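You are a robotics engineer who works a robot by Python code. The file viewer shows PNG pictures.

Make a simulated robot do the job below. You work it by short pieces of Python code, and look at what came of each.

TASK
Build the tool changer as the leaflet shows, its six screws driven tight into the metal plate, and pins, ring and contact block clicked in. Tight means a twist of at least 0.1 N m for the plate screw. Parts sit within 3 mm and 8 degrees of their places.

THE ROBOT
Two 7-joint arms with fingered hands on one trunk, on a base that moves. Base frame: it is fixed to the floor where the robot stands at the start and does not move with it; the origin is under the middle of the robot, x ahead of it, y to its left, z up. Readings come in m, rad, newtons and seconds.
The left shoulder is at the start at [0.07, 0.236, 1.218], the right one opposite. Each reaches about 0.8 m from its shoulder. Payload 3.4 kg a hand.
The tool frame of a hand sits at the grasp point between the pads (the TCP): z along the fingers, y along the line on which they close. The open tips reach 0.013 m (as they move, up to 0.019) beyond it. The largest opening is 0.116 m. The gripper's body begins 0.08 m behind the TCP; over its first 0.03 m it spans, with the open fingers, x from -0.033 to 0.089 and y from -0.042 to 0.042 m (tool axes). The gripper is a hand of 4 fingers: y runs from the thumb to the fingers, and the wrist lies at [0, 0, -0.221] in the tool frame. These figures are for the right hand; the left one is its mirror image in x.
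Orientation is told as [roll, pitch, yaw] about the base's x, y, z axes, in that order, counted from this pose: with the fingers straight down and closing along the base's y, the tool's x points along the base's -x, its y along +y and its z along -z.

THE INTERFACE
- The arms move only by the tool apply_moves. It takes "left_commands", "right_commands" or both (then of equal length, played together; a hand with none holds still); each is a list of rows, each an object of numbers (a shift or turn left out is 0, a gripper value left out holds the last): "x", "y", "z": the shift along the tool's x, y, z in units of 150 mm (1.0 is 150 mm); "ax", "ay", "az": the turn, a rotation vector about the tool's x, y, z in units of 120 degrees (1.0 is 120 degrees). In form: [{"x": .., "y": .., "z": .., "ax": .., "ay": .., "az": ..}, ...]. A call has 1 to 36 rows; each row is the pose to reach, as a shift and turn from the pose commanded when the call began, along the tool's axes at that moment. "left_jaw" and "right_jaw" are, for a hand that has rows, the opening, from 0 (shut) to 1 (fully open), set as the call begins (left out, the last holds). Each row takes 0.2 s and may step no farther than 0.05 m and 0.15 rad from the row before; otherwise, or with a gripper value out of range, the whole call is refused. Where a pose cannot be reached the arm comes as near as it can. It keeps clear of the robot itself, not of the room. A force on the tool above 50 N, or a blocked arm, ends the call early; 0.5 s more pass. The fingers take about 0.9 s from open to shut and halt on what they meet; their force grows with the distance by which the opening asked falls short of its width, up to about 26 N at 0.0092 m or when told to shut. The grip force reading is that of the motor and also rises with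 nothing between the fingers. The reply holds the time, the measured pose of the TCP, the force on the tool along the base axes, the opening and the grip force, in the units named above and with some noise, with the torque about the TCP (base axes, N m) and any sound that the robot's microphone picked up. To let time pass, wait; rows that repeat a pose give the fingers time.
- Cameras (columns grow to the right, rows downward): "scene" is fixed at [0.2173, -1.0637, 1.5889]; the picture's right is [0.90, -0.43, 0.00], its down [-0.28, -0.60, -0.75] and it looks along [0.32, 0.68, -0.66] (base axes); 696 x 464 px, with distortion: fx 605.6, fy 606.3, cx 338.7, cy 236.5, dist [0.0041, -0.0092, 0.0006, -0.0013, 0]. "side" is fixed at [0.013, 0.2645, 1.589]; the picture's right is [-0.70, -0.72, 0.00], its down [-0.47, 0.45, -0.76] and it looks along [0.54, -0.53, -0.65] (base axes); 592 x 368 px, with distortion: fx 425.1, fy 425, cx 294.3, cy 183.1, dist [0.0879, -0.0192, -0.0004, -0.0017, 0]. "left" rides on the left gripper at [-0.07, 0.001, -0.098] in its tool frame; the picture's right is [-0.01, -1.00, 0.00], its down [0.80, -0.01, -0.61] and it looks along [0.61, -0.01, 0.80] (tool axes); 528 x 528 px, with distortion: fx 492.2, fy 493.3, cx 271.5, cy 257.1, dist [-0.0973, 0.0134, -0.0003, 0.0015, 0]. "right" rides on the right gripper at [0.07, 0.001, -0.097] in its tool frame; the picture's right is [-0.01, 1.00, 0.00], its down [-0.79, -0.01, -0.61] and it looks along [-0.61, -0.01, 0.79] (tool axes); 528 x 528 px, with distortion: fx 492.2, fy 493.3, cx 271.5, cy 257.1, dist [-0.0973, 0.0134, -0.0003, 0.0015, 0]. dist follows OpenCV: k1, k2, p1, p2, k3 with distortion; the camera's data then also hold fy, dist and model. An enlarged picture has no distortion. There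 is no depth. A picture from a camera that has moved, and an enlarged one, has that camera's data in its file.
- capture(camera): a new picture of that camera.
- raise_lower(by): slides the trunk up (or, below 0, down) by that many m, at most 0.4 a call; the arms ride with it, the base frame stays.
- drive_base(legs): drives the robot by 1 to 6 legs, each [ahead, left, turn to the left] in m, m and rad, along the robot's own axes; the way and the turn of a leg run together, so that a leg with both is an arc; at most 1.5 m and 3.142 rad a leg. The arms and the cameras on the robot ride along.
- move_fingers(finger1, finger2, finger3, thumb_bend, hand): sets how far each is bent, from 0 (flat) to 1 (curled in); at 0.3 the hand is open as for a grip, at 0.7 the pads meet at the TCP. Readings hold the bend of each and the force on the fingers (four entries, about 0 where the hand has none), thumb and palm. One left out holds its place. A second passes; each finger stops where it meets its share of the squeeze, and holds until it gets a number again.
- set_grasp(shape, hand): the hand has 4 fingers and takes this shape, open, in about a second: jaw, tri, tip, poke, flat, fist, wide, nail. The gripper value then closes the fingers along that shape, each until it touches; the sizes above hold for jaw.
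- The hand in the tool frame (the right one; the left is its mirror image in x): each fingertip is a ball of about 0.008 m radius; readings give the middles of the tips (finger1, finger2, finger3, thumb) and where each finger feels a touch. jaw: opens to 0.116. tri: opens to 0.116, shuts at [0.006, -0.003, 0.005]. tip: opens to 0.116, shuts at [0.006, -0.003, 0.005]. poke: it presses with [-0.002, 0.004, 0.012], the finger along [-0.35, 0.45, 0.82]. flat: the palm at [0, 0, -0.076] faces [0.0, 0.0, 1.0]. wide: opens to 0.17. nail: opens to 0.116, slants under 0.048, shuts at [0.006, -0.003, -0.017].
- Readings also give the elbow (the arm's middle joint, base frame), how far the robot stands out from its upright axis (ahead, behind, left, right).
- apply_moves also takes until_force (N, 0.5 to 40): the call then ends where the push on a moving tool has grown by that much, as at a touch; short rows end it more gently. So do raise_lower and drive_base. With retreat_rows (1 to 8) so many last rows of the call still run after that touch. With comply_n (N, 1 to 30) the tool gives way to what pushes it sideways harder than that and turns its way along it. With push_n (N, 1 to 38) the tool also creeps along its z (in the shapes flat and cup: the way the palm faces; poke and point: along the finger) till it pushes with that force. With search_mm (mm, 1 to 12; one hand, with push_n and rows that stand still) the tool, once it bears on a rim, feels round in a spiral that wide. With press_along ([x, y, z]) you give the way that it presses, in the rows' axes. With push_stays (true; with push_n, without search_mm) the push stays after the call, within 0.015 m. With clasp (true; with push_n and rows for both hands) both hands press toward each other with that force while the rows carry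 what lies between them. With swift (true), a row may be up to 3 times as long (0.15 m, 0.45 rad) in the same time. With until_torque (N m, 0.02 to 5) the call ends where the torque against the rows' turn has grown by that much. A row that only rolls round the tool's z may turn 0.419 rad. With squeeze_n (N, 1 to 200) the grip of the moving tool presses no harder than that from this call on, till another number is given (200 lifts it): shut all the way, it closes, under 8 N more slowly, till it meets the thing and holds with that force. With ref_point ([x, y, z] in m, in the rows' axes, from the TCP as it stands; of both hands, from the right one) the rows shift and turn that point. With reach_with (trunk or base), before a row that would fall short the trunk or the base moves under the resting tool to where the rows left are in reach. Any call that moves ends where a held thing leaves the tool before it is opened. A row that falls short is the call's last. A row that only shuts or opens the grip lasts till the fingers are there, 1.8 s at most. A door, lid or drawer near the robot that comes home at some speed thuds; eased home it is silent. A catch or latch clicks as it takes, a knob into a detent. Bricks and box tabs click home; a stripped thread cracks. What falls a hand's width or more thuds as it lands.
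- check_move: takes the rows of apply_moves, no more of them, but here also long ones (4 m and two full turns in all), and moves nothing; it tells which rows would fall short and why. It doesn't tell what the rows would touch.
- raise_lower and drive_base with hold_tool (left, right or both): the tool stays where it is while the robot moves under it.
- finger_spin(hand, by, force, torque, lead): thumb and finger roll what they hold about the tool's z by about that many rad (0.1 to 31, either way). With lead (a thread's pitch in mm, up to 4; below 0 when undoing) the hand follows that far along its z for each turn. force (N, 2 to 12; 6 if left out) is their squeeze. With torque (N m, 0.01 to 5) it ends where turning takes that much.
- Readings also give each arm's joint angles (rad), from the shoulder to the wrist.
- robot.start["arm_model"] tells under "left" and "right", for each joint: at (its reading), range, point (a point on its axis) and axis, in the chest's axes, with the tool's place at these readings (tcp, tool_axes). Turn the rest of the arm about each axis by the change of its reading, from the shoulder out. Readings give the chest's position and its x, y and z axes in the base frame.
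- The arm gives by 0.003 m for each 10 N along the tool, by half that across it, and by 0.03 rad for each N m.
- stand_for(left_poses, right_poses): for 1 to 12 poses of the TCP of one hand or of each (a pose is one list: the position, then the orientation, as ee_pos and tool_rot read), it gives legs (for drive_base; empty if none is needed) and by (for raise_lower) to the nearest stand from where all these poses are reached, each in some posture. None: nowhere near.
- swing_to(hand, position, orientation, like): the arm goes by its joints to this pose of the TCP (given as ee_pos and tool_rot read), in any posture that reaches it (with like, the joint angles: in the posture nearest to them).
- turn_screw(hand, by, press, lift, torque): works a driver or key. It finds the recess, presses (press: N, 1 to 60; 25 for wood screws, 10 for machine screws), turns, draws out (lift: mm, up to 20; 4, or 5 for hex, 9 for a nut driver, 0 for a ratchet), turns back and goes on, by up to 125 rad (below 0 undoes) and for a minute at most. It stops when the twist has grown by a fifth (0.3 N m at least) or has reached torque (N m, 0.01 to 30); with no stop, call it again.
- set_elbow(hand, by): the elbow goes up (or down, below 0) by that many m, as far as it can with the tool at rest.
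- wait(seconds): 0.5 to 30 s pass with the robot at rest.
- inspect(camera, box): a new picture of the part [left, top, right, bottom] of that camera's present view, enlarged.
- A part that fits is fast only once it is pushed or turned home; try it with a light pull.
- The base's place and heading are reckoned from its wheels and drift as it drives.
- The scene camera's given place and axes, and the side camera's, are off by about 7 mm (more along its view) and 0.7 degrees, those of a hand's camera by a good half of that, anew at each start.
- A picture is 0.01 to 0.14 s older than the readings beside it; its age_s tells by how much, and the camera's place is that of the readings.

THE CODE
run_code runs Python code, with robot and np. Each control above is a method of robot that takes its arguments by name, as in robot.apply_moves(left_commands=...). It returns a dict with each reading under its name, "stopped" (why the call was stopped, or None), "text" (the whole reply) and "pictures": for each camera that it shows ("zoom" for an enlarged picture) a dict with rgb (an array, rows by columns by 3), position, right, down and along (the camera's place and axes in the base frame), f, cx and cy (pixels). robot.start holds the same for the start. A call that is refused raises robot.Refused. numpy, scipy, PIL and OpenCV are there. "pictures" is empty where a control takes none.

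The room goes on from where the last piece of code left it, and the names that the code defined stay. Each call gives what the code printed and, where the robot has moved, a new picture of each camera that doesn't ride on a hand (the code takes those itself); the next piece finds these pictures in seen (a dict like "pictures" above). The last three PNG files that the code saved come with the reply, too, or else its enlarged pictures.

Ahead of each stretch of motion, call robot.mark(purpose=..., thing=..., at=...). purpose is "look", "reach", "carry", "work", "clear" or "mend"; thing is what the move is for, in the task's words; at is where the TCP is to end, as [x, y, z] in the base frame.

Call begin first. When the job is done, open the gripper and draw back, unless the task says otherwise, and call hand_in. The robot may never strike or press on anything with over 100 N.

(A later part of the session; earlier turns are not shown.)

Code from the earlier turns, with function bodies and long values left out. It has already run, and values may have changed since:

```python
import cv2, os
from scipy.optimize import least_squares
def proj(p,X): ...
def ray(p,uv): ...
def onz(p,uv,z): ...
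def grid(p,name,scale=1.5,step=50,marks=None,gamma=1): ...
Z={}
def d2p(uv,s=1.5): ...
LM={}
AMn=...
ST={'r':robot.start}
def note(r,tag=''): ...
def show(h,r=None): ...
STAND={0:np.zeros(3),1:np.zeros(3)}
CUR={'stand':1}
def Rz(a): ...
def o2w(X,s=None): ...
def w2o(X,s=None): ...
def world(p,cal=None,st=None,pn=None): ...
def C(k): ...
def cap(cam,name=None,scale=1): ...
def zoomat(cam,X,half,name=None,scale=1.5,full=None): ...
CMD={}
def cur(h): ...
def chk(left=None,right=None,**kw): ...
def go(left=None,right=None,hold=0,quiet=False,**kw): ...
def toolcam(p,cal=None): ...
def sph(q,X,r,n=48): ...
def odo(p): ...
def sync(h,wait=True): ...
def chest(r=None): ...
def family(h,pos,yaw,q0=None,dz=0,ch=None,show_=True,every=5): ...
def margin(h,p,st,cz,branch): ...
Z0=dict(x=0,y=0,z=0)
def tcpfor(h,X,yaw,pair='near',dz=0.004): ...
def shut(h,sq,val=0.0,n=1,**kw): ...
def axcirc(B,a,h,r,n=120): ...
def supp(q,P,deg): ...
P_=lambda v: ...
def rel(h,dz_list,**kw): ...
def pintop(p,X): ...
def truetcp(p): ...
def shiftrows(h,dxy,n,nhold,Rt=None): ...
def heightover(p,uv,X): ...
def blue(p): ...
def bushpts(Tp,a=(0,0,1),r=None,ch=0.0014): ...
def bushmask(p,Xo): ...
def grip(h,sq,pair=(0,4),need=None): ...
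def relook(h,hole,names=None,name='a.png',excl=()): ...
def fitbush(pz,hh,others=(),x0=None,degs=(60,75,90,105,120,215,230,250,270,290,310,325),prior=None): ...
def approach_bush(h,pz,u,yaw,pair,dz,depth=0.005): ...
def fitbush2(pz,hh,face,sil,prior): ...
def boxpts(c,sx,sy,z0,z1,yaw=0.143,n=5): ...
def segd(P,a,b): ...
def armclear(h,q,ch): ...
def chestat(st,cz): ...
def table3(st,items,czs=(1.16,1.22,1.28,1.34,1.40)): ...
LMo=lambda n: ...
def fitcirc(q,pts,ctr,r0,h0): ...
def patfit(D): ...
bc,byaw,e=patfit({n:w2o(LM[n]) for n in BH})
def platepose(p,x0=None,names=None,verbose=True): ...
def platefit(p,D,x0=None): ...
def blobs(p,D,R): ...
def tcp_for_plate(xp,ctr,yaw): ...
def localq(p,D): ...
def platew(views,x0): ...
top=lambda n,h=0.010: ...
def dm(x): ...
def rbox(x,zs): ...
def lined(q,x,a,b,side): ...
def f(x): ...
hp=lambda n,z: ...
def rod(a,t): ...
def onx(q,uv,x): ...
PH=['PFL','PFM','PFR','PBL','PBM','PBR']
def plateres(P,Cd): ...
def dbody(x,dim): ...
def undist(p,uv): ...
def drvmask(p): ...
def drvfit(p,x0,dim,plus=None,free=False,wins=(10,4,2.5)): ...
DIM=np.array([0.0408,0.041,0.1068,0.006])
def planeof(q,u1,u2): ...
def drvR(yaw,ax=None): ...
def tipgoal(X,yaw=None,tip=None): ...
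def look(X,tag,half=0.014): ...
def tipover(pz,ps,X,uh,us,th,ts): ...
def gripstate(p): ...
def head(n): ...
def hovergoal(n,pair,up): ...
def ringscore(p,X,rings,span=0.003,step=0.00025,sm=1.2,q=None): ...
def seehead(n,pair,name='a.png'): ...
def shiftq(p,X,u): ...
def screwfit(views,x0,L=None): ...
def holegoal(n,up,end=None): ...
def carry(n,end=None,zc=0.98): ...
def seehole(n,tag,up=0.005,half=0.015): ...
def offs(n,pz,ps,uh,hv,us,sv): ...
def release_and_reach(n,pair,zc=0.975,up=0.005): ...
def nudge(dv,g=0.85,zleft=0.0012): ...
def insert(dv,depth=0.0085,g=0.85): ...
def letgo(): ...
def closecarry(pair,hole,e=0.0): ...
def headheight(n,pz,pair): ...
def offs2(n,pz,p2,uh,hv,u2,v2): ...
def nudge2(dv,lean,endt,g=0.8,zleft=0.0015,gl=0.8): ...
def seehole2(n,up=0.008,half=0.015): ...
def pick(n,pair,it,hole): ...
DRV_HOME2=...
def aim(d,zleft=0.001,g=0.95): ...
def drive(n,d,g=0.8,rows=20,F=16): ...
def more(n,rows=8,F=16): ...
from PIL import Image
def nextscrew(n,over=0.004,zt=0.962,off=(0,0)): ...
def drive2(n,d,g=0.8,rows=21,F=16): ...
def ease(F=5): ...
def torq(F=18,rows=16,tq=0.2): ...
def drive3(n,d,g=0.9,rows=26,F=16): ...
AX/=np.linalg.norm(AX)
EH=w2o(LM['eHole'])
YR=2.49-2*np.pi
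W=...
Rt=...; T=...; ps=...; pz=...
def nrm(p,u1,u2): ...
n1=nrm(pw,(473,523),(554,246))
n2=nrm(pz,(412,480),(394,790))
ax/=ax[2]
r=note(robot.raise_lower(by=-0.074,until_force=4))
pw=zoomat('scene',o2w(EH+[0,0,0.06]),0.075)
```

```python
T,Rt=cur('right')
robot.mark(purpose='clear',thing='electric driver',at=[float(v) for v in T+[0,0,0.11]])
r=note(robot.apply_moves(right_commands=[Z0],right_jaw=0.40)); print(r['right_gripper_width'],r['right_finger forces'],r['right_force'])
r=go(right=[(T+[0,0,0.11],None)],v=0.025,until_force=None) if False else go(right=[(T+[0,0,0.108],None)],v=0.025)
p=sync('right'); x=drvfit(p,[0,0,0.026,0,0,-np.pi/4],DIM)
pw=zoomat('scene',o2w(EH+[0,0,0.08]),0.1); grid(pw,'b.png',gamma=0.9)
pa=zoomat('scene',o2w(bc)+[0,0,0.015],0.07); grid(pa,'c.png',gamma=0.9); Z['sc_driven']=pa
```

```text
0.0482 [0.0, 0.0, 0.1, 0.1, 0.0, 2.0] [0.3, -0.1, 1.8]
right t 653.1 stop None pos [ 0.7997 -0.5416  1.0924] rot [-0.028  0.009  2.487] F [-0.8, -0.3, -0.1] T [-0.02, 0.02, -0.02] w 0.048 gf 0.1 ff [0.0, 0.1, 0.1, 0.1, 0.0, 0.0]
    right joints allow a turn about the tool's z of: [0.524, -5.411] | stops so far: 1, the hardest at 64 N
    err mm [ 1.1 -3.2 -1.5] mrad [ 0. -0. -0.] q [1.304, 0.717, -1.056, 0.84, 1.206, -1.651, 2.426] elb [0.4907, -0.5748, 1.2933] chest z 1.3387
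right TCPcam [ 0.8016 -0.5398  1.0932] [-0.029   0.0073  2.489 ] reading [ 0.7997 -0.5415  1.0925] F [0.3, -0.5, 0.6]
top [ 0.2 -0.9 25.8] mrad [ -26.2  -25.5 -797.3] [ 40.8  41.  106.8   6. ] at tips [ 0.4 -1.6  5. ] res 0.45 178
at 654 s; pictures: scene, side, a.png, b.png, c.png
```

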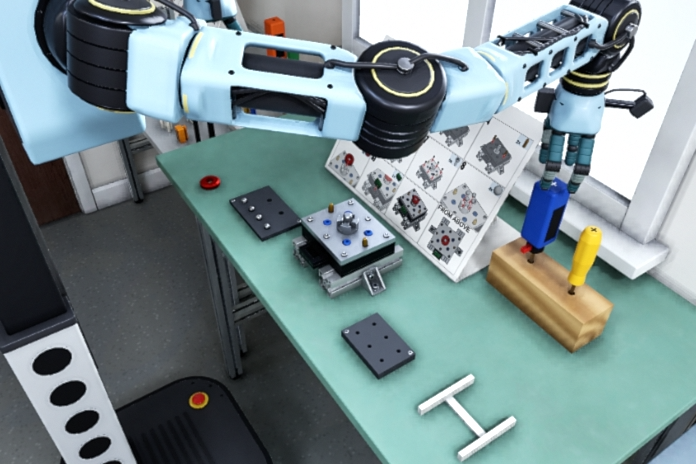

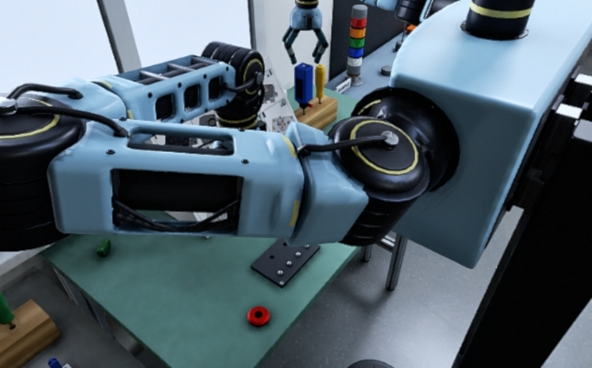

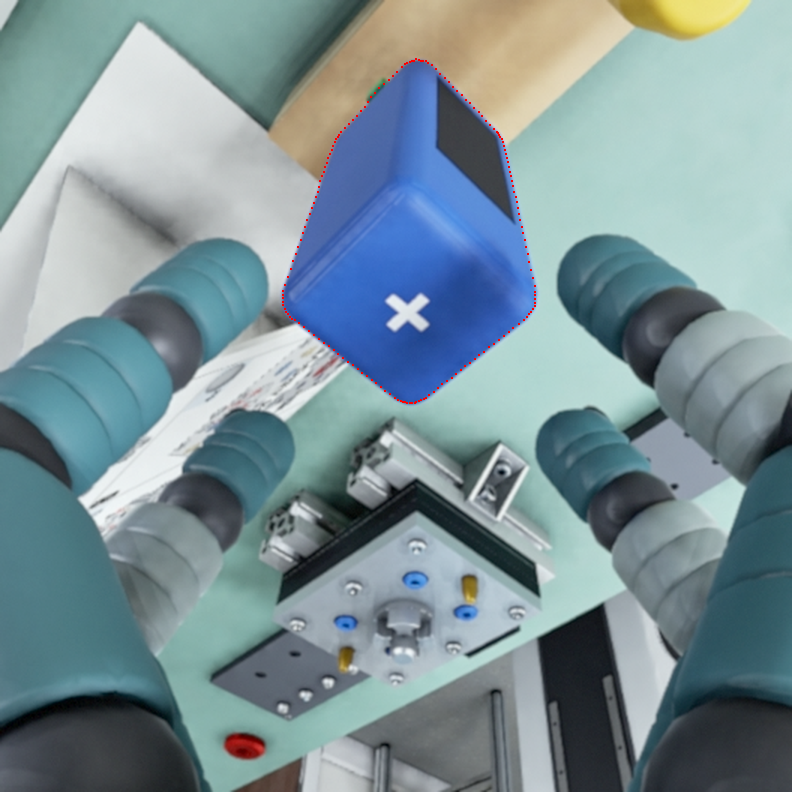

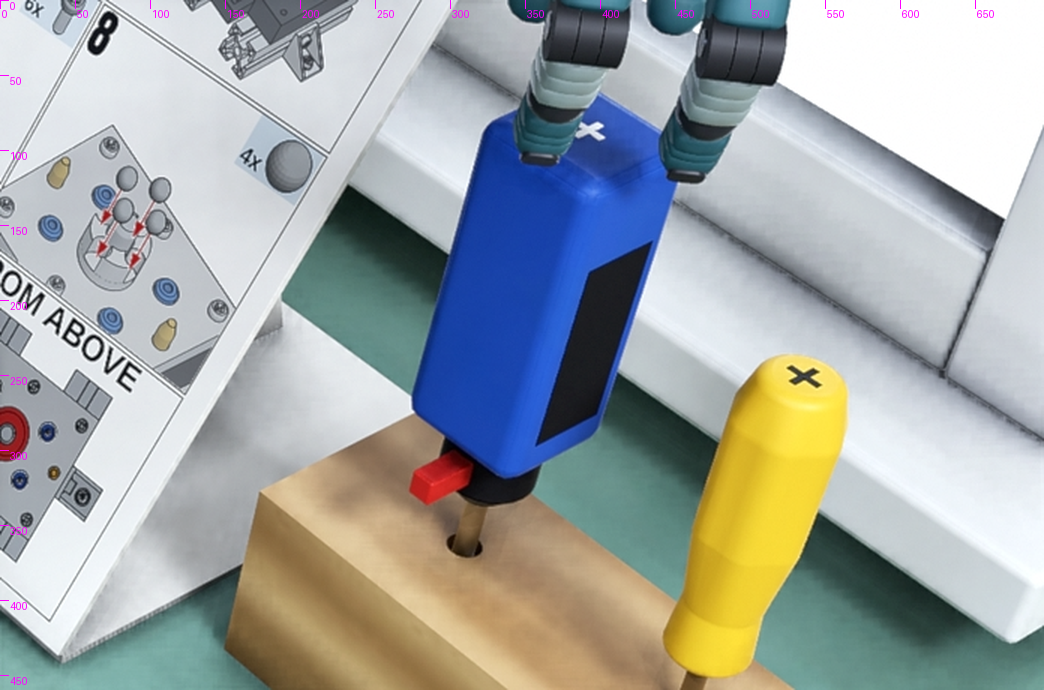

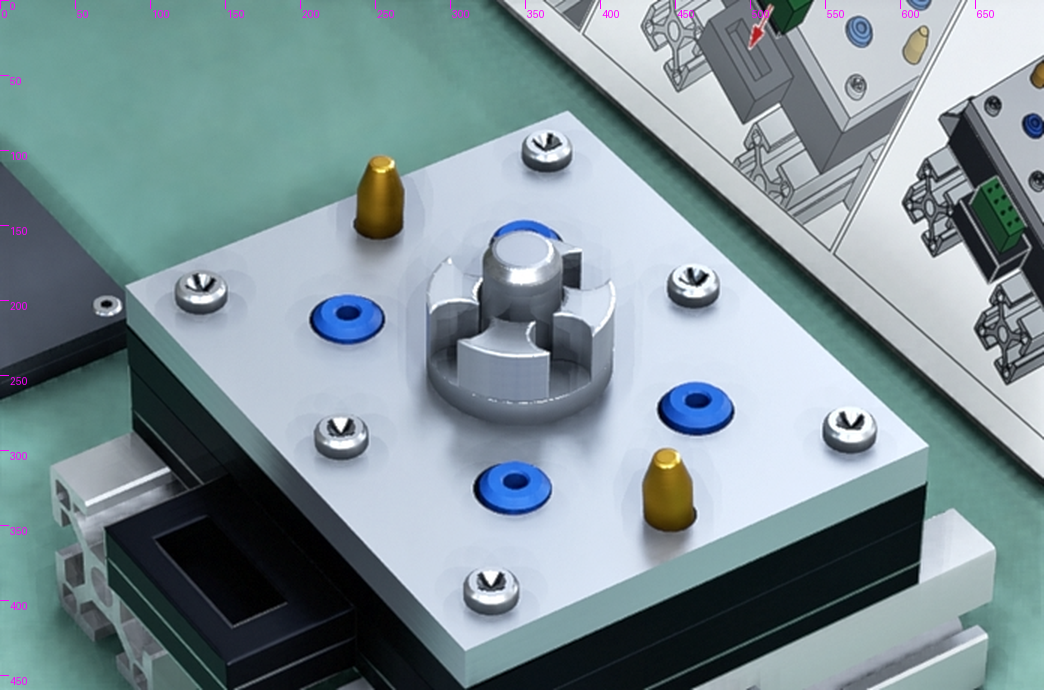

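```python
s0=robot.start['pictures']['scene']['rgb']; s1=cap('scene')['rgb']
cr=lambda a: cv2.resize(a[160:360,470:630],None,fx=3,fy=3,interpolation=cv2.INTER_CUBIC)
Image.fromarray(np.hstack([cr(s0),cr(s1)]).astype(np.uint8)).save('a.png')
B={k:w2o(LM[k]) for k in['ball1','ball2','ball3','ball4','ring','g1','g2','g3','g4','k1','k2','k3','k4','rodTop']}
for k in B: print(k,np.round(B[k],4))
PC=np.mean([w2o(LM[n]) for n in PH],0); print('plate centre',PC)
gc=np.mean([B[k] for k in('g1','g2','g3','g4')],0); kc=np.mean([B[k] for k in('k1','k2','k3','k4')],0)
up=lambda X,z: [X[0],X[1],z]
R_=[('right','b1',up(B['ball1'],0.86)),('right','b4',up(B['ball4'],0.86)),('right','b1hi',up(B['ball1'],0.97)),('right','ring',up(B['ring'],0.86)),('right','col',up(PC,0.95)),('right','colhi',up(PC,0.99)),('right','sock',up(kc,0.92))]
L_=[('left','b1',up(B['ball1'],0.86)),('left','b4',up(B['ball4'],0.86)),('left','ring',up(B['ring'],0.86)),('left','ringhi',up(B['ring'],0.97)),('left','col',up(PC,0.94)),('left','colhi',up(PC,0.99)),('left','sock',up(kc,0.915)),('left','g',up(gc,0.86))]
for st in [(0.1437,-0.2299,0.151),(0.19,-0.23,-0.08),(0.17,-0.23,-0.12),(0.15,-0.23,-0.2),(0.144,-0.23,-0.25)]:
    table3(st,R_,czs=(1.22,1.28,1.34,1.40)); table3(st,L_,czs=(1.22,1.28,1.34,1.40))
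```

```text
ball1 [ 0.4423 -0.1071  0.8506]
ball2 [ 0.4468 -0.1389  0.8504]
ball3 [ 0.4514 -0.1707  0.8504]
ball4 [ 0.4557 -0.2025  0.8506]
ring [ 0.3996 -0.0091  0.8504]
g1 [0.7654 0.1372 0.8646]
g2 [0.7602 0.1323 0.8648]
g3 [0.7819 0.1198 0.8648]
g4 [0.7769 0.115  0.8647]
k1 [ 0.4784 -0.3372  0.8975]
k2 [ 0.4914 -0.3354  0.8973]
k3 [ 0.4953 -0.366   0.8971]
k4 [ 0.4823 -0.3684  0.8979]
rodTop [ 0.5585 -0.341   0.9476]
plate centre [ 0.5583 -0.3413  0.9178]
stand (0.1437, -0.2299, 0.151) (1.22, 1.28, 1.34, 1.4)
   b1 .50 .32 .47 .38 | b4 .53 .61 .69 .66 | b1hi .50 .42 .49 .24 | ring .12 .13 --- --- | col .43 .49 .62 .72 | colhi .43 .42 .55 .64 | sock .20 .30 .42 .60
stand (0.1437, -0.2299, 0.151) (1.22, 1.28, 1.34, 1.4)
   b1 .38 .45 .72 .73 | b4 .61 .57 .65 .59 | ring .16 .30 .47 .70 | ringhi --- --- .19 .34 | col --- --- --- --- | colhi .12 --- --- --- | sock .12 --- --- --- | g --- --- --- ---
stand (0.19, -0.23, -0.08) (1.22, 1.28, 1.34, 1.4)
   b1 .25 .27 .16 --- | b4 .52 .53 .54 .57 | b1hi .22 .23 .25 .23 | ring --- --- --- --- | col .50 .56 .66 .69 | colhi .45 .50 .55 .61 | sock .23 .32 .46 .61
stand (0.19, -0.23, -0.08) (1.22, 1.28, 1.34, 1.4)
   b1 --- .22 .42 .64 | b4 .33 .42 .62 .76 | ring --- --- .25 .48 | ringhi --- --- --- --- | col .45 .42 .43 .37 | colhi .45 .39 .42 .46 | sock .41 .42 .38 .37 | g .70 .74 .63 ---
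stand (0.17, -0.23, -0.12) (1.22, 1.28, 1.34, 1.4)
   b1 .17 .24 .16 --- | b4 .48 .51 .53 .43 | b1hi .21 .20 .12 .24 | ring --- --- --- --- | col .63 .48 .68 .80 | colhi .55 .44 .66 .68 | sock .35 .43 .56 .70
stand (0.17, -0.23, -0.12) (1.22, 1.28, 1.34, 1.4)
   b1 --- .26 .42 .64 | b4 .34 .41 .59 .76 | ring --- --- .28 .50 | ringhi --- --- --- .10 | col .52 .49 .46 .45 | colhi .49 .48 .47 .45 | sock .47 .47 .45 .40 | g .76 .82 .53 ---
stand (0.15, -0.23, -0.2) (1.22, 1.28, 1.34, 1.4)
   b1 .13 --- --- --- | b4 .46 .46 .42 .38 | b1hi .11 --- .13 --- | ring --- --- --- --- | col .63 .70 .65 .72 | colhi .66 .37 .64 .71 | sock .48 .61 .70 .78
stand (0.15, -0.23, -0.2) (1.22, 1.28, 1.34, 1.4)
   b1 --- .25 .43 .65 | b4 .30 .44 .59 .74 | ring --- --- .27 .50 | ringhi --- --- --- .10 | col .57 .58 .54 .52 | colhi .57 .59 .54 .54 | sock .51 .53 .52 .47 | g .75 .73 .48 ---
stand (0.144, -0.23, -0.25) (1.22, 1.28, 1.34, 1.4)
   b1 --- --- --- --- | b4 .38 .40 .31 .34 | b1hi --- --- --- --- | ring --- --- --- --- | col .54 .68 .65 .64 | colhi .63 .66 .63 .61 | sock .54 .65 .57 .74
stand (0.144, -0.23, -0.25) (1.22, 1.28, 1.34, 1.4)
   b1 --- .22 .42 .61 | b4 .30 .43 .59 .73 | ring --- --- .27 .49 | ringhi --- --- --- --- | col .65 .64 .61 .59 | colhi .58 .63 .64 .65 | sock .59 .55 .53 .41 | g .78 .75 .54 ---
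at 654 s; pictures: a.png
```

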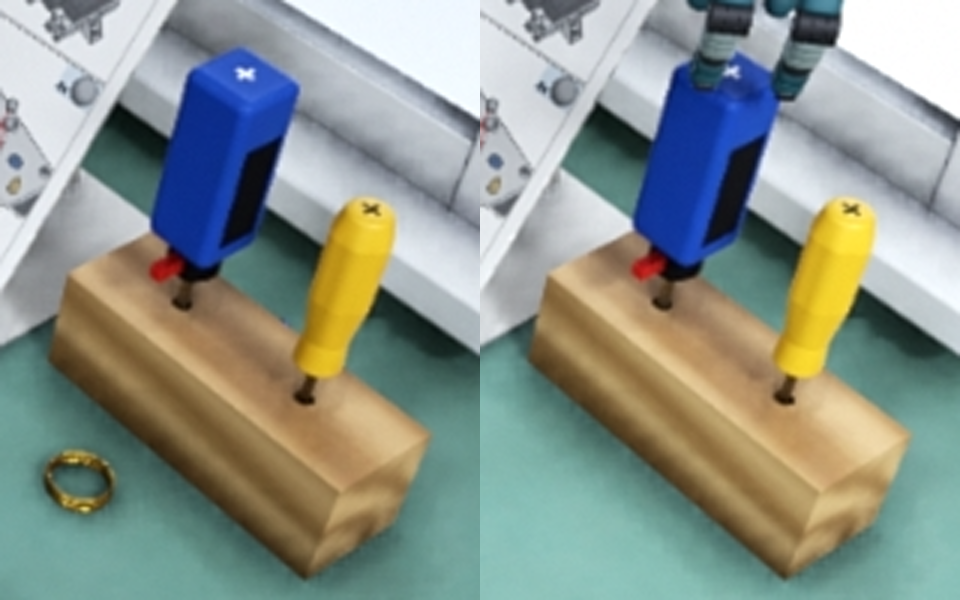

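```python
L_=[('left','b1',up(B['ball1'],0.858)),('left','b1hi',up(B['ball1'],0.93)),('left','b4hi',up(B['ball4'],0.96)),('left','ring',up(B['ring'],0.858)),('left','ringhi',up(B['ring'],0.92)),('left','colB',up(PC+[0.035,0,0],0.94)),('left','colR',up(PC+[0,-0.035,0],0.94)),('left','colhi',up(PC,0.99)),('left','sock',up(kc,0.915)),('left','g',up(gc,0.86)),('left','ghi',up(gc,0.93))]
res=[]
for x in np.arange(0.06,0.2,0.02):
    for y in np.arange(-0.31,-0.17,0.02):
        for h in np.arange(-0.35,0.06,0.05):
            st=(x,y,h)
            for cz in(1.28,1.31,1.34):
                m=[margin(a,p_,st,cz,0) for a,n,p_ in L_]; res.append((min(m[:9]),min(m),st,cz,m))
for key in(0,1):
    res.sort(key=lambda a:-a[key])
    for a in res[:8]: print(np.round(a[2],2),a[3],np.round(a[4],2))
    print()
```

```text
[ 0.06 -0.31 -0.1 ] 1.34 [ 0.7   0.51  0.57  0.59  0.41  0.51  0.46  0.63  0.66 -9.   -9.  ]
[ 0.06 -0.31 -0.15] 1.34 [ 0.65  0.45  0.45  0.56  0.39  0.59  0.55  0.67  0.7  -9.   -9.  ]
[ 0.06 -0.29 -0.15] 1.34 [ 0.65  0.49  0.55  0.53  0.37  0.51  0.49  0.63  0.66 -9.   -9.  ]
[ 0.06 -0.29 -0.1 ] 1.34 [ 0.69  0.5   0.59  0.57  0.39  0.45  0.36  0.51  0.56 -9.   -9.  ]
[ 0.08 -0.31 -0.1 ] 1.34 [ 0.64  0.43  0.48  0.52  0.36  0.55  0.47  0.62  0.63 -9.   -9.  ]
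[ 0.06 -0.31 -0.05] 1.34 [ 0.72  0.55  0.59  0.62  0.46  0.41  0.36  0.51  0.56 -9.   -9.  ]
[ 0.06 -0.27 -0.15] 1.34 [ 0.69  0.49  0.59  0.54  0.35  0.45  0.4   0.55  0.56 -9.   -9.  ]
[ 0.06 -0.31 -0.1 ] 1.31 [ 0.62  0.45  0.5   0.49  0.35  0.47  0.46  0.51  0.59 -9.   -9.  ]

[ 0.14 -0.19 -0.2 ] 1.34 [0.5  0.3  0.46 0.31 0.11 0.34 0.27 0.43 0.42 0.45 0.76]
[ 0.16 -0.21 -0.1 ] 1.34 [0.51 0.29 0.45 0.32 0.1  0.32 0.17 0.33 0.32 0.31 0.77]
[ 0.06 -0.31 -0.1 ] 1.34 [ 0.7   0.51  0.57  0.59  0.41  0.51  0.46  0.63  0.66 -9.   -9.  ]
[ 0.06 -0.31 -0.15] 1.34 [ 0.65  0.45  0.45  0.56  0.39  0.59  0.55  0.67  0.7  -9.   -9.  ]
[ 0.06 -0.29 -0.15] 1.34 [ 0.65  0.49  0.55  0.53  0.37  0.51  0.49  0.63  0.66 -9.   -9.  ]
[ 0.06 -0.29 -0.1 ] 1.34 [ 0.69  0.5   0.59  0.57  0.39  0.45  0.36  0.51  0.56 -9.   -9.  ]
[ 0.08 -0.31 -0.1 ] 1.34 [ 0.64  0.43  0.48  0.52  0.36  0.55  0.47  0.62  0.63 -9.   -9.  ]
[ 0.06 -0.31 -0.05] 1.34 [ 0.72  0.55  0.59  0.62  0.46  0.41  0.36  0.51  0.56 -9.   -9.  ]
at 654 s; pictures: none, as the robot has not moved
```

```python
def chat(st,cz):
    cp,cR=chest(); hd=ST['r']['robot x, y, heading']; o=np.r_[hd[:2],0]; Rr=Rz(st[2]-hd[2])
    c=Rr@(cp-o)+np.r_[st[:2],0]; c[2]=cz; return c,Rr@cR
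def bestq(h,pos,yaw,ch,q0):
    out=family(h,pos,yaw,q0=q0,ch=ch,show_=False)
    out=[o for o in out if o[0][1]<1.57]
    if not out: return None
    return max(out,key=lambda o:o[2])
q0=np.array(ST['r']['left_joint angles']); print(q0,AMn['left']['rg'].T)
for st,cz in(((0.144,-0.23,-0.18),1.39),((0.144,-0.23,-0.18),1.29)):
    ch=chat(st,cz); print(st,cz)
    items=[('b1',up(B['ball1'],0.86),1.0),('b1hi',up(B['ball1'],0.95),1.0),('b4',up(B['ball4'],0.86),1.0),('b4hi',up(B['ball4'],0.98),1.0),('ring',up(B['ring'],0.855),1.0),('ringhi',up(B['ring'],0.91),1.0),
      ('L',up(PC,0.95),1.71),('R',up(PC+[0,-0.033,0],0.95),1.71),('F',up(PC+[-0.033,0,0],0.95),0.14),('B',up(PC,0.95),0.14),('F3',up(PC,0.95),3.28),('hi',up(PC,0.99),1.0)] if cz>1.35 else [('g',up(gc,0.86),0.77),('g',up(gc,0.86),2.34),('g',up(gc,0.86),-0.8),('ghi',up(gc,0.95),0.77),('sock',up(kc,0.92),1.71),('sock',up(kc,0.92),0.14),('sock',up(kc,0.97),1.71)]
    for n,X,yaw in items:
        o=bestq('left',np.array(X),yaw,ch,q0)
        print(n,yaw,None if o is None else (np.round(o[0],2),np.round(o[1],2),round(o[2],2),o[3]))
```

```text
[ 1.906  0.909 -1.892  2.382 -1.463  1.388  1.295] [[-1.1519 -0.4014 -2.5656  0.0349 -2.8623 -2.0071 -3.002 ]
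 [ 2.9671  2.5656  2.5656  2.5133  2.8623  2.0071  3.002 ]]
(0.144, -0.23, -0.18) 1.39
b1 1.0 (array([ 1.02,  0.78, -2.09,  1.95, -2.41,  0.98,  1.16]), array([0.46, 0.13, 1.27]), np.float64(0.45), 5)
b1hi 1.0 (array([ 1.4 ,  0.85, -2.26,  2.25, -2.25,  1.05,  1.24]), array([0.48, 0.15, 1.34]), np.float64(0.26), 4)
b4 1.0 (array([ 0.98,  0.48, -1.97,  1.75, -2.29,  1.09,  1.17]), array([0.48, 0.06, 1.24]), np.float64(0.57), 5)
b4hi 1.0 (array([ 1.49,  0.49, -2.16,  2.11, -2.  ,  1.09,  1.36]), array([0.52, 0.05, 1.35]), np.float64(0.4), 4)
ring 1.0 (array([ 0.78,  1.15, -1.98,  2.08, -2.62,  0.89,  1.01]), array([0.39, 0.21, 1.29]), np.float64(0.24), 5)
ringhi 1.0 (array([ 1.16,  1.24, -2.28,  2.28, -2.56,  0.95,  1.05]), array([0.4 , 0.22, 1.33]), np.float64(0.23), 4)
L 1.71 (array([ 1.03,  0.09, -1.58,  1.27, -2.08,  1.36,  1.56]), array([ 0.49, -0.05,  1.25]), np.float64(0.49), 2)
R 1.71 (array([ 1.02, -0.05, -1.57,  1.11, -2.08,  1.36,  1.53]), array([ 0.48, -0.09,  1.25]), np.float64(0.36), 2)
F 0.14 (array([ 0.97,  0.11, -1.56,  1.39, -2.16,  1.42,  0.07]), array([ 0.48, -0.05,  1.23]), np.float64(0.51), 2)
B 0.14 (array([ 1.01,  0.09, -1.56,  1.27, -2.1 ,  1.38, -0.02]), array([ 0.49, -0.05,  1.24]), np.float64(0.49), 2)
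F3 3.28 (array([ 0.61, -0.03, -1.  ,  1.27, -2.66,  1.64,  2.85]), array([ 0.42, -0.07,  1.17]), np.float64(0.16), 7)
hi 1.0 (array([ 1.11,  0.12, -1.57,  1.38, -2.02,  1.43,  0.9 ]), array([ 0.5 , -0.05,  1.27]), np.float64(0.52), 2)
(0.144, -0.23, -0.18) 1.29
g 0.77 (array([ 0.89,  0.6 , -0.6 ,  0.59, -2.3 ,  1.38, -0.83]), array([0.48, 0.1 , 1.16]), np.float64(0.56), 4)
g 2.34 (array([ 0.89,  0.6 , -0.62,  0.59, -2.29,  1.37,  0.74]), array([0.48, 0.1 , 1.16]), np.float64(0.56), 4)
g -0.8 (array([ 0.89,  0.61, -0.64,  0.59, -2.26,  1.37, -2.4 ]), array([0.48, 0.1 , 1.16]), np.float64(0.55), 4)
ghi 0.77 (array([ 1.46,  0.9 , -1.82,  0.92, -1.42,  1.26, -0.61]), array([0.48, 0.15, 1.26]), np.float64(0.75), 3)
sock 1.71 (array([ 1.17,  0.11, -1.65,  1.63, -1.98,  1.48,  1.87]), array([ 0.51, -0.05,  1.18]), np.float64(0.52), 2)
sock 0.14 (array([ 1.18,  0.11, -1.66,  1.63, -1.97,  1.47,  0.3 ]), array([ 0.51, -0.05,  1.18]), np.float64(0.51), 2)
sock 1.71 (array([ 1.36,  0.12, -1.68,  1.7 , -1.8 ,  1.47,  1.92]), array([ 0.52, -0.05,  1.23]), np.float64(0.52), 2)
at 654 s; pictures: none, as the robot has not moved
```

```python
robot.mark(purpose='reach',thing='ball',at=[0.484,-0.137,1.167])
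r=note(robot.raise_lower(by=0.05)); print(r['stopped'],r['chest position'])
r=note(robot.drive_base(legs=[[0,0,-0.31]])); print(r['stopped'],r['robot x, y, heading'],r['chest position'],r.get('heard')); CMD['left']=CMD['right']=None
STAND[4]=STAND[3].copy(); CUR['stand']=4
p=sync('left',wait=False); pr=sync('right',wait=False); show('left'); show('right')
q=C(p); names=['ball1','ball2','ball3','ball4','k1','k2','k3','k4','rodTop']
mk=[proj(q,LM[n])[0] for n in names]+[proj(q,LM[n]+[0,0,0.004])[0] for n in PH]
grid(p,'a.png',gamma=0.8,marks=mk)
q=C(pr); mk=[proj(q,LM[n])[0] for n in names]+[proj(q,LM[n]+[0,0,0.004])[0] for n in PH]
grid(pr,'b.png',gamma=0.8,marks=mk)
```

```text
None [0.1479, -0.227, 1.391]
None [0.1428, -0.2258, -0.169] [0.1481, -0.2273, 1.391] None
left TCPcam [ 0.4874 -0.1394  1.1663] [0.0043 0.0036 1.2731] reading [ 0.4871 -0.1385  1.1667] F [-0.2, -0.3, -0.5]
right TCPcam [ 0.6739 -0.7242  1.143 ] [-0.029   0.009   2.1779] reading [ 0.6725 -0.7255  1.1422] F [-0.2, -0.1, 0.1]
left t 656.4 stop None pos [ 0.4871 -0.1385  1.1667] rot [0.005 0.005 1.274] F [-0.2, -0.3, -0.5] T [-0.03, -0.01, 0.02] w 0.0264 gf 0.0 ff [0.0, 0.0, 0.0, 0.0, 0.0, 0.1]
    stops so far: 1, the hardest at 64 N
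right t 656.4 stop None pos [ 0.6725 -0.7255  1.1422] rot [-0.026  0.009  2.175] F [-0.2, -0.1, 0.1] T [0.0, -0.01, -0.04] w 0.048 gf 0.2 ff [0.0, 0.1, 0.0, 0.0, 0.0, 0.1]
    stops so far: 1, the hardest at 64 N
at 656 s; pictures: scene, side, a.png, b.png
```

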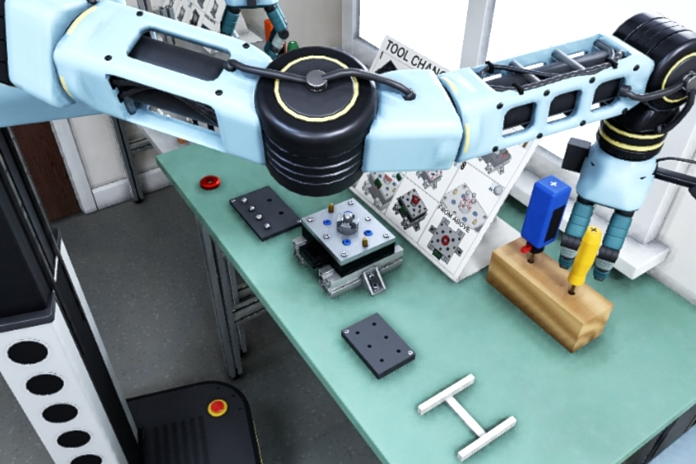

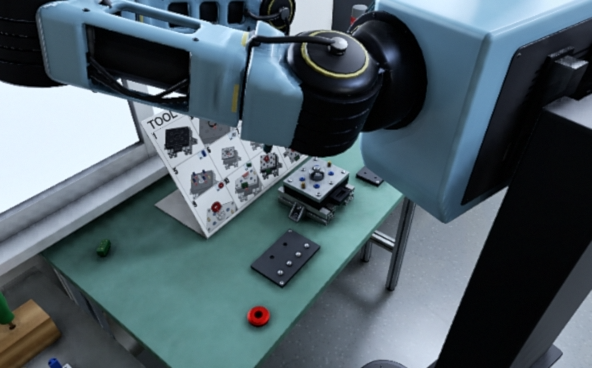

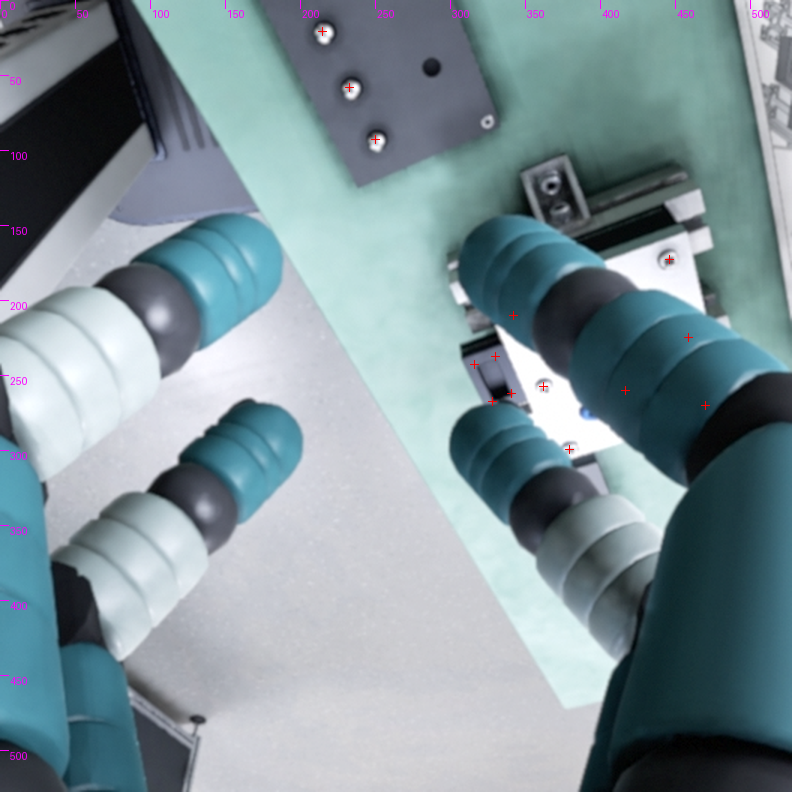

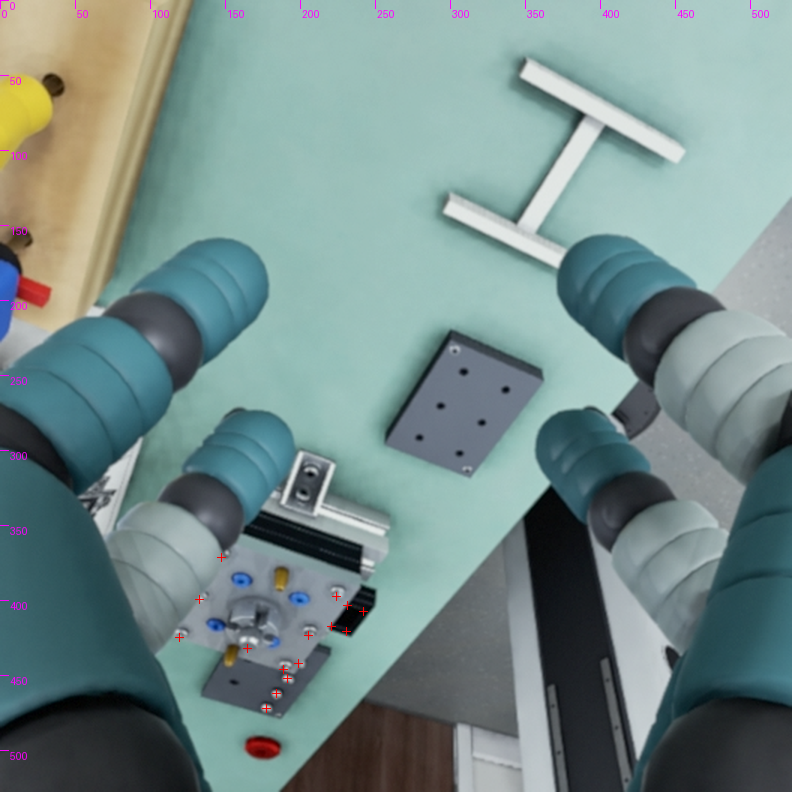

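```python
def fitstand(obs,prior=(0.004,0.004,0.01)):
    n=CUR['stand']; s0=STAND[n].copy()
    def f_(s):
        STAND[n]=s; return np.concatenate([(proj(world(p_),X)[0]-d2p(u))/sg for p_,X,u,sg in obs]+[(s-s0)/np.array(prior)])
    s=least_squares(f_,s0,x_scale=1e-3); STAND[n]=s.x; print('stand',s.x,'res',np.round(s.fun,1))
h4=np.array([0,0,0.004])
fitstand([(p,LM['ball2'],(324,33),1),(p,LM['ball3'],(352,89),1),(p,LM['ball4'],(377,141),1),(p,LM['PBL']+h4,(669,260),1),(p,LM['PFM']+h4,(544,386),1),(p,LM['PFR']+h4,(570,448),1)])
BALL={i:w2o(LM['ball%d'%i]) for i in(1,2,3,4)}; PC=np.mean([w2o(LM[n]) for n in PH],0)
v=(w2o(LM['PBL'])+w2o(LM['PBM'])+w2o(LM['PBR'])-w2o(LM['PFL'])-w2o(LM['PFM'])-w2o(LM['PFR'])); u=(w2o(LM['PFL'])+w2o(LM['PBL'])-w2o(LM['PFR'])-w2o(LM['PBR']))
PY=(np.arctan2(v[1],v[0])+2*(np.arctan2(u[1],u[0])-np.pi/2))/3; print(BALL,PC,PY)
Y1=PY+np.pi/2
G=tcpfor('left',BALL[4]+[0,0,0.028],Y1,'near',0.005); T,Rt=cur('left')
W=[(np.array([0.47,-0.195,0.98]),[0,0,Y1-0.05]),(G+[0,0,0.02],[0,0,Y1]),(G,[0,0,Y1])]
r=chk(left=W)
if 'every row' in r['text']:
    robot.mark(purpose='reach',thing='ball',at=[float(v) for v in G])
    r=go(left=W,left_jaw=0.19)
    p=sync('left'); pz=zoomat('left',LM['ball4'],0.02,full=p); grid(pz,'a.png',gamma=0.8,marks=sph(C(pz),LM['ball4'],0.006,12)); grid(p,'b.png',gamma=0.8)
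    print(ST['r']['left_fingertips'])
```

```text
stand [ 0.0057 -0.0027  0.0028] res [-0.4 -0.5 -0.6 -0.5 -0.5 -0.3  0.9 -0.   0.4  1.   0.1  1.2 -0.1  0.2 -0.1]
{1: array([ 0.4428, -0.1079,  0.8506]), 2: array([ 0.4473, -0.1396,  0.8504]), 3: array([ 0.4519, -0.1715,  0.8504]), 4: array([ 0.4563, -0.2033,  0.8506])} [ 0.5589 -0.342   0.9178] 0.13072664426711403
10 rows: every row is in reach
left fingertips at the last pose, as now bent (base frame): [[0.435, -0.206, 0.879], [0.44, -0.244, 0.879], [0.481, -0.238, 0.879], [0.476, -0.202, 0.879]]
left t 659.0 stop None pos [ 0.4571 -0.2214  0.8849] rot [-0.001 -0.006  1.698] F [0.3, 0.2, 0.2] T [-0.01, -0.01, 0.02] w 0.0212 gf 0.0 ff [0.0, 0.0, 0.0, 0.0, 0.0, 0.0]
    left joints allow a turn about the tool's z of: [5.236, -1.745] | stops so far: 1, the hardest at 64 N
    err mm [-1.6  0.7  1.3] mrad [ 6.1 -0.2 -3.5] q [1.206, 0.342, -2.152, 1.765, -2.131, 1.009, 1.984] elb [0.5032, 0.0203, 1.2822] chest z 1.3923
left TCPcam [ 0.4586 -0.2224  0.8826] [-0.0042 -0.0027  1.6977] reading [ 0.4571 -0.2213  0.8848] F [0.5, 1.2, 0.2]
[[-0.0195, 0.0191, 0.0054], [0.0188, 0.0188, 0.0047], [0.019, -0.0186, 0.0046], [-0.0177, -0.0191, 0.0056]]
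at 659 s; pictures: scene, side, a.png, b.png
```

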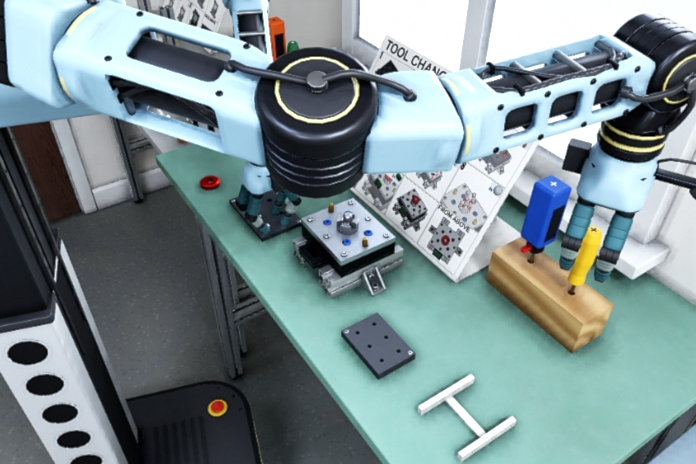

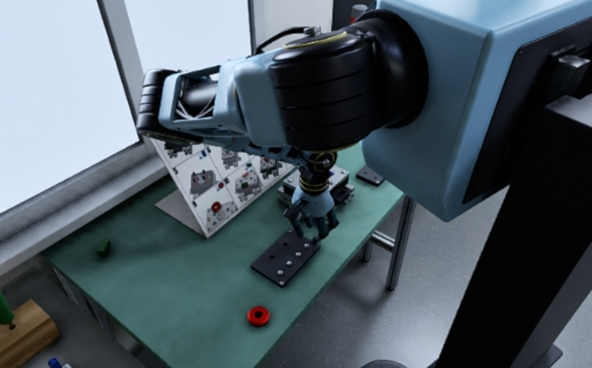

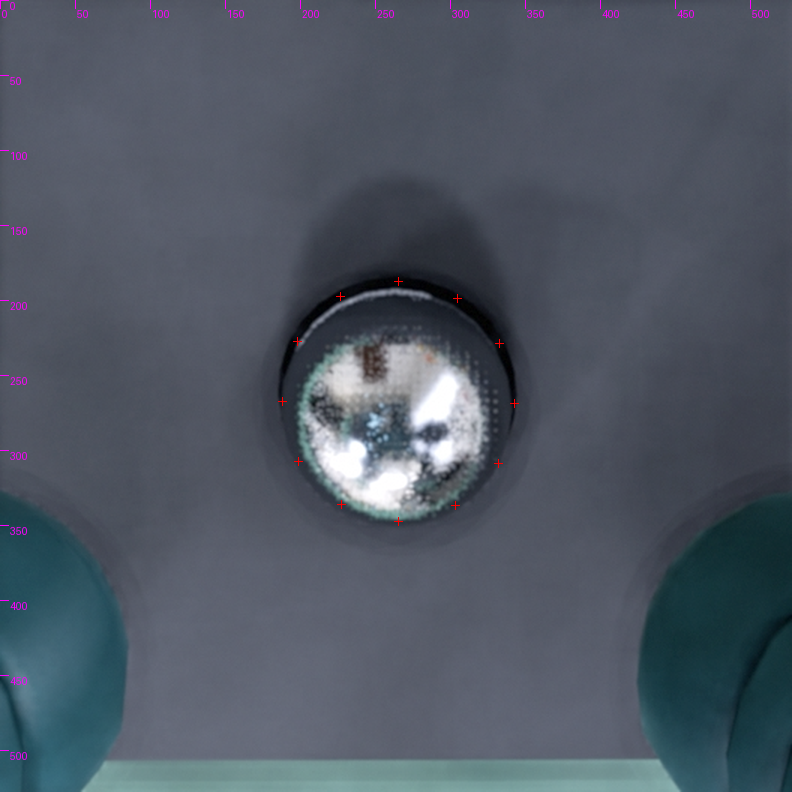

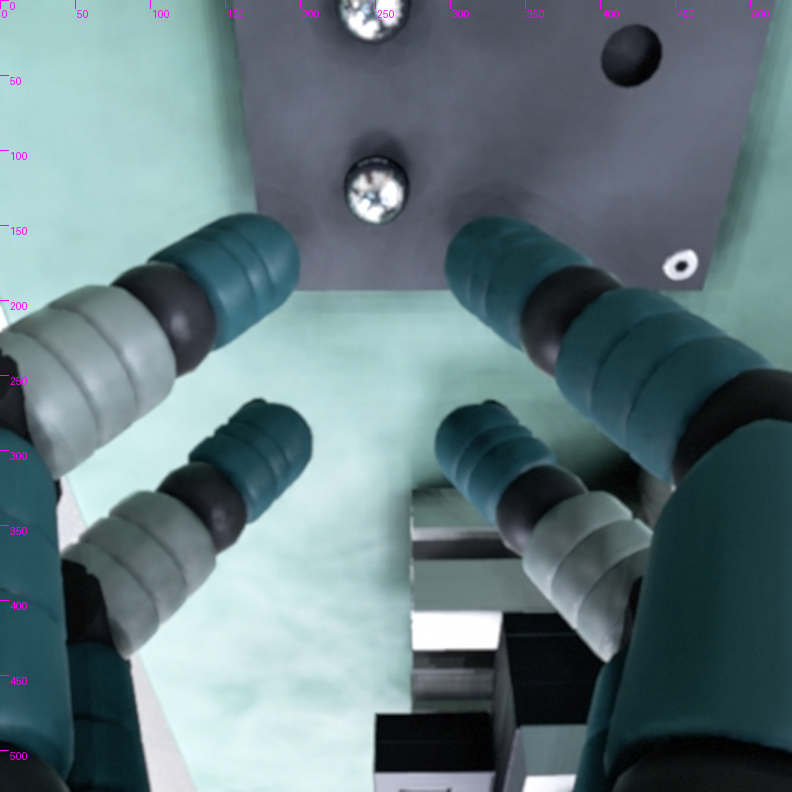

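```python
print({k:round(float(LM[k][2]),4) for k in LM})
ps=zoomat('side',(LM['ball2']+LM['ball1'])/2,0.03); grid(ps,'a.png',gamma=0.7)
pr=zoomat('right',(LM['ball2']+LM['ball1'])/2,0.035); grid(pr,'b.png',gamma=0.7)
pz2=zoomat('left',LM['ball4'],0.010,full=p); grid(pz2,'c.png',gamma=0.6)
```

```text
{'bBL': 0.9077, 'bBR': 0.9077, 'bFL': 0.9077, 'bFR': 0.9077, 'ball1': 0.8506, 'ball2': 0.8504, 'ball3': 0.8504, 'ball4': 0.8506, 'eHole': 0.9101, 'eTop': 1.0664, 'hBL': 0.8645, 'hBM': 0.8645, 'hBR': 0.8645, 'hFL': 0.8647, 'hFM': 0.8645, 'hFR': 0.8648, 'mbBL': 0.8639, 'mbFL': 0.8638, 'mbFR': 0.8635, 'mpL': 0.8638, 'mpR': 0.8636, 'msBL': 0.8638, 'msBM': 0.8638, 'msBR': 0.8636, 'msFL': 0.8637, 'msFM': 0.8637, 'pL': 0.9077, 'pR': 0.9076, 'pin2': 0.8793, 'qBR': 0.8488, 'qFL': 0.8488, 'qcFL': 0.848, 'qcFR': 0.8479, 'ring': 0.8504, 'sBL': 0.9077, 'sBM': 0.9077, 'sBR': 0.9077, 'sFL': 0.9077, 'sFM': 0.9077, 'sFR': 0.9077, 'spring': 0.8444, 'tBR': 0.8539, 'tFL': 0.854, 'tbFL': 0.8399, 'tbFR': 0.8396, 'tcBL': 0.8533, 'tcBR': 0.8534, 'tcFL': 0.8532, 'tcFR': 0.8536, 'u1': 0.8623, 'u2': 0.8624, 'wBRt': 0.9097, 'wFLb': 0.8396, 'wFLt': 0.9094, 'wFRb': 0.8398, 'wFRt': 0.9094, 'yHole': 0.9097, 'yTop': 1.0361, 'pisTop': 0.8921, 'u3': 0.8624, 'g1': 0.8646, 'g2': 0.8648, 'g3': 0.8648, 'g4': 0.8647, 'pin1': 0.8791, 'c': 0.9077, 'pinLtop': 0.9325, 'rodTop': 0.9476, 'pinRtop': 0.9325, 'k1': 0.8975, 'k2': 0.8973, 'k3': 0.8971, 'k4': 0.8979, 'PFL': 0.9178, 'PFM': 0.9178, 'PFR': 0.9178, 'PBL': 0.9179, 'PBM': 0.9178, 'PBR': 0.9178}
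at 659 s; pictures: a.png, b.png, c.png
```

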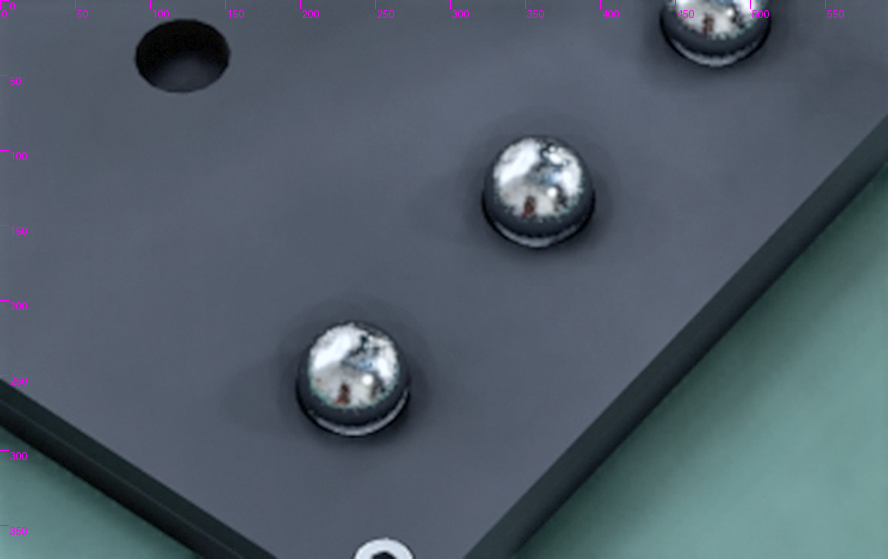

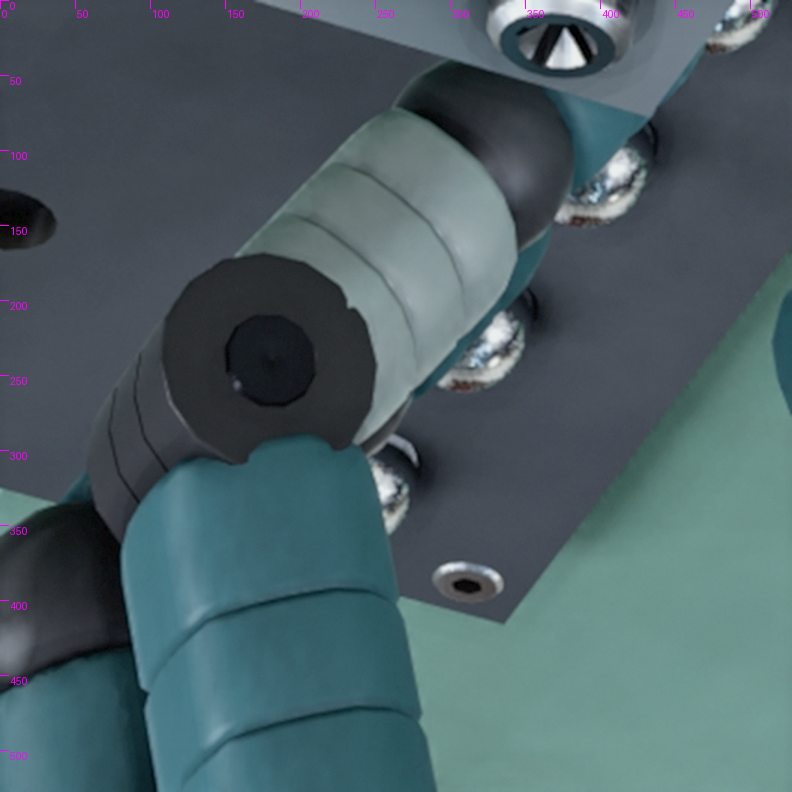

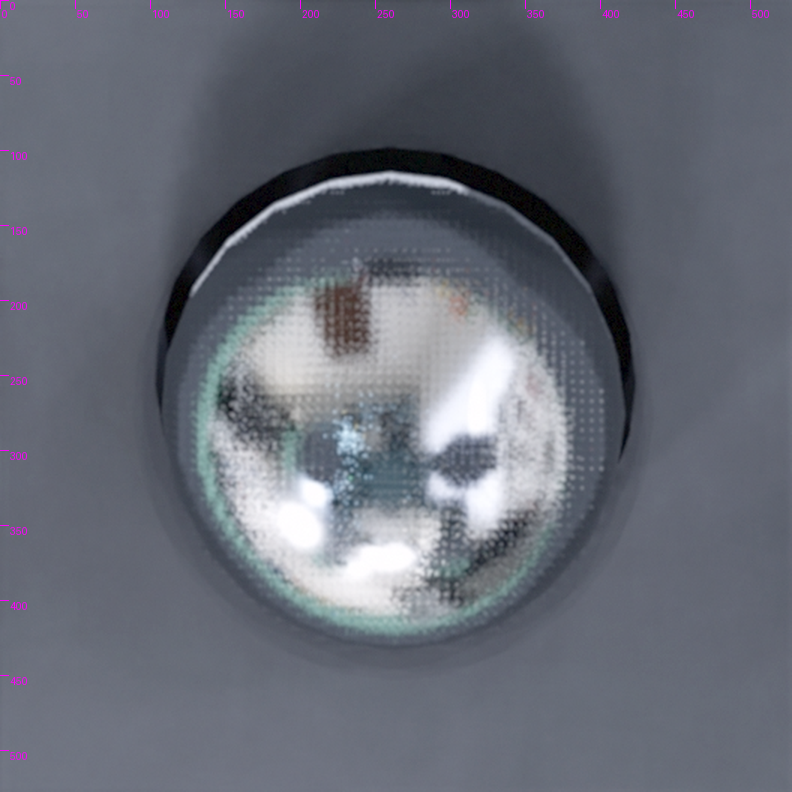

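```python
q=toolcam(p); FT=np.array(ST['r']['left_fingertips'])
mk=np.concatenate([sph(q,t,0.008,16) for t in FT]); grid(p,'a.png',gamma=0.7,marks=mk)
Xb=onz(odo(pz),d2p((398,405)),0.8505); T,Rt=CMD['left']; print(Xb,BALL[4],Rt.T@(Xb-T))
```

```text
[ 0.4562 -0.2034  0.8505] [ 0.4563 -0.2033  0.8506] [-0.019   0.0001  0.0322]
at 659 s; pictures: a.png
```

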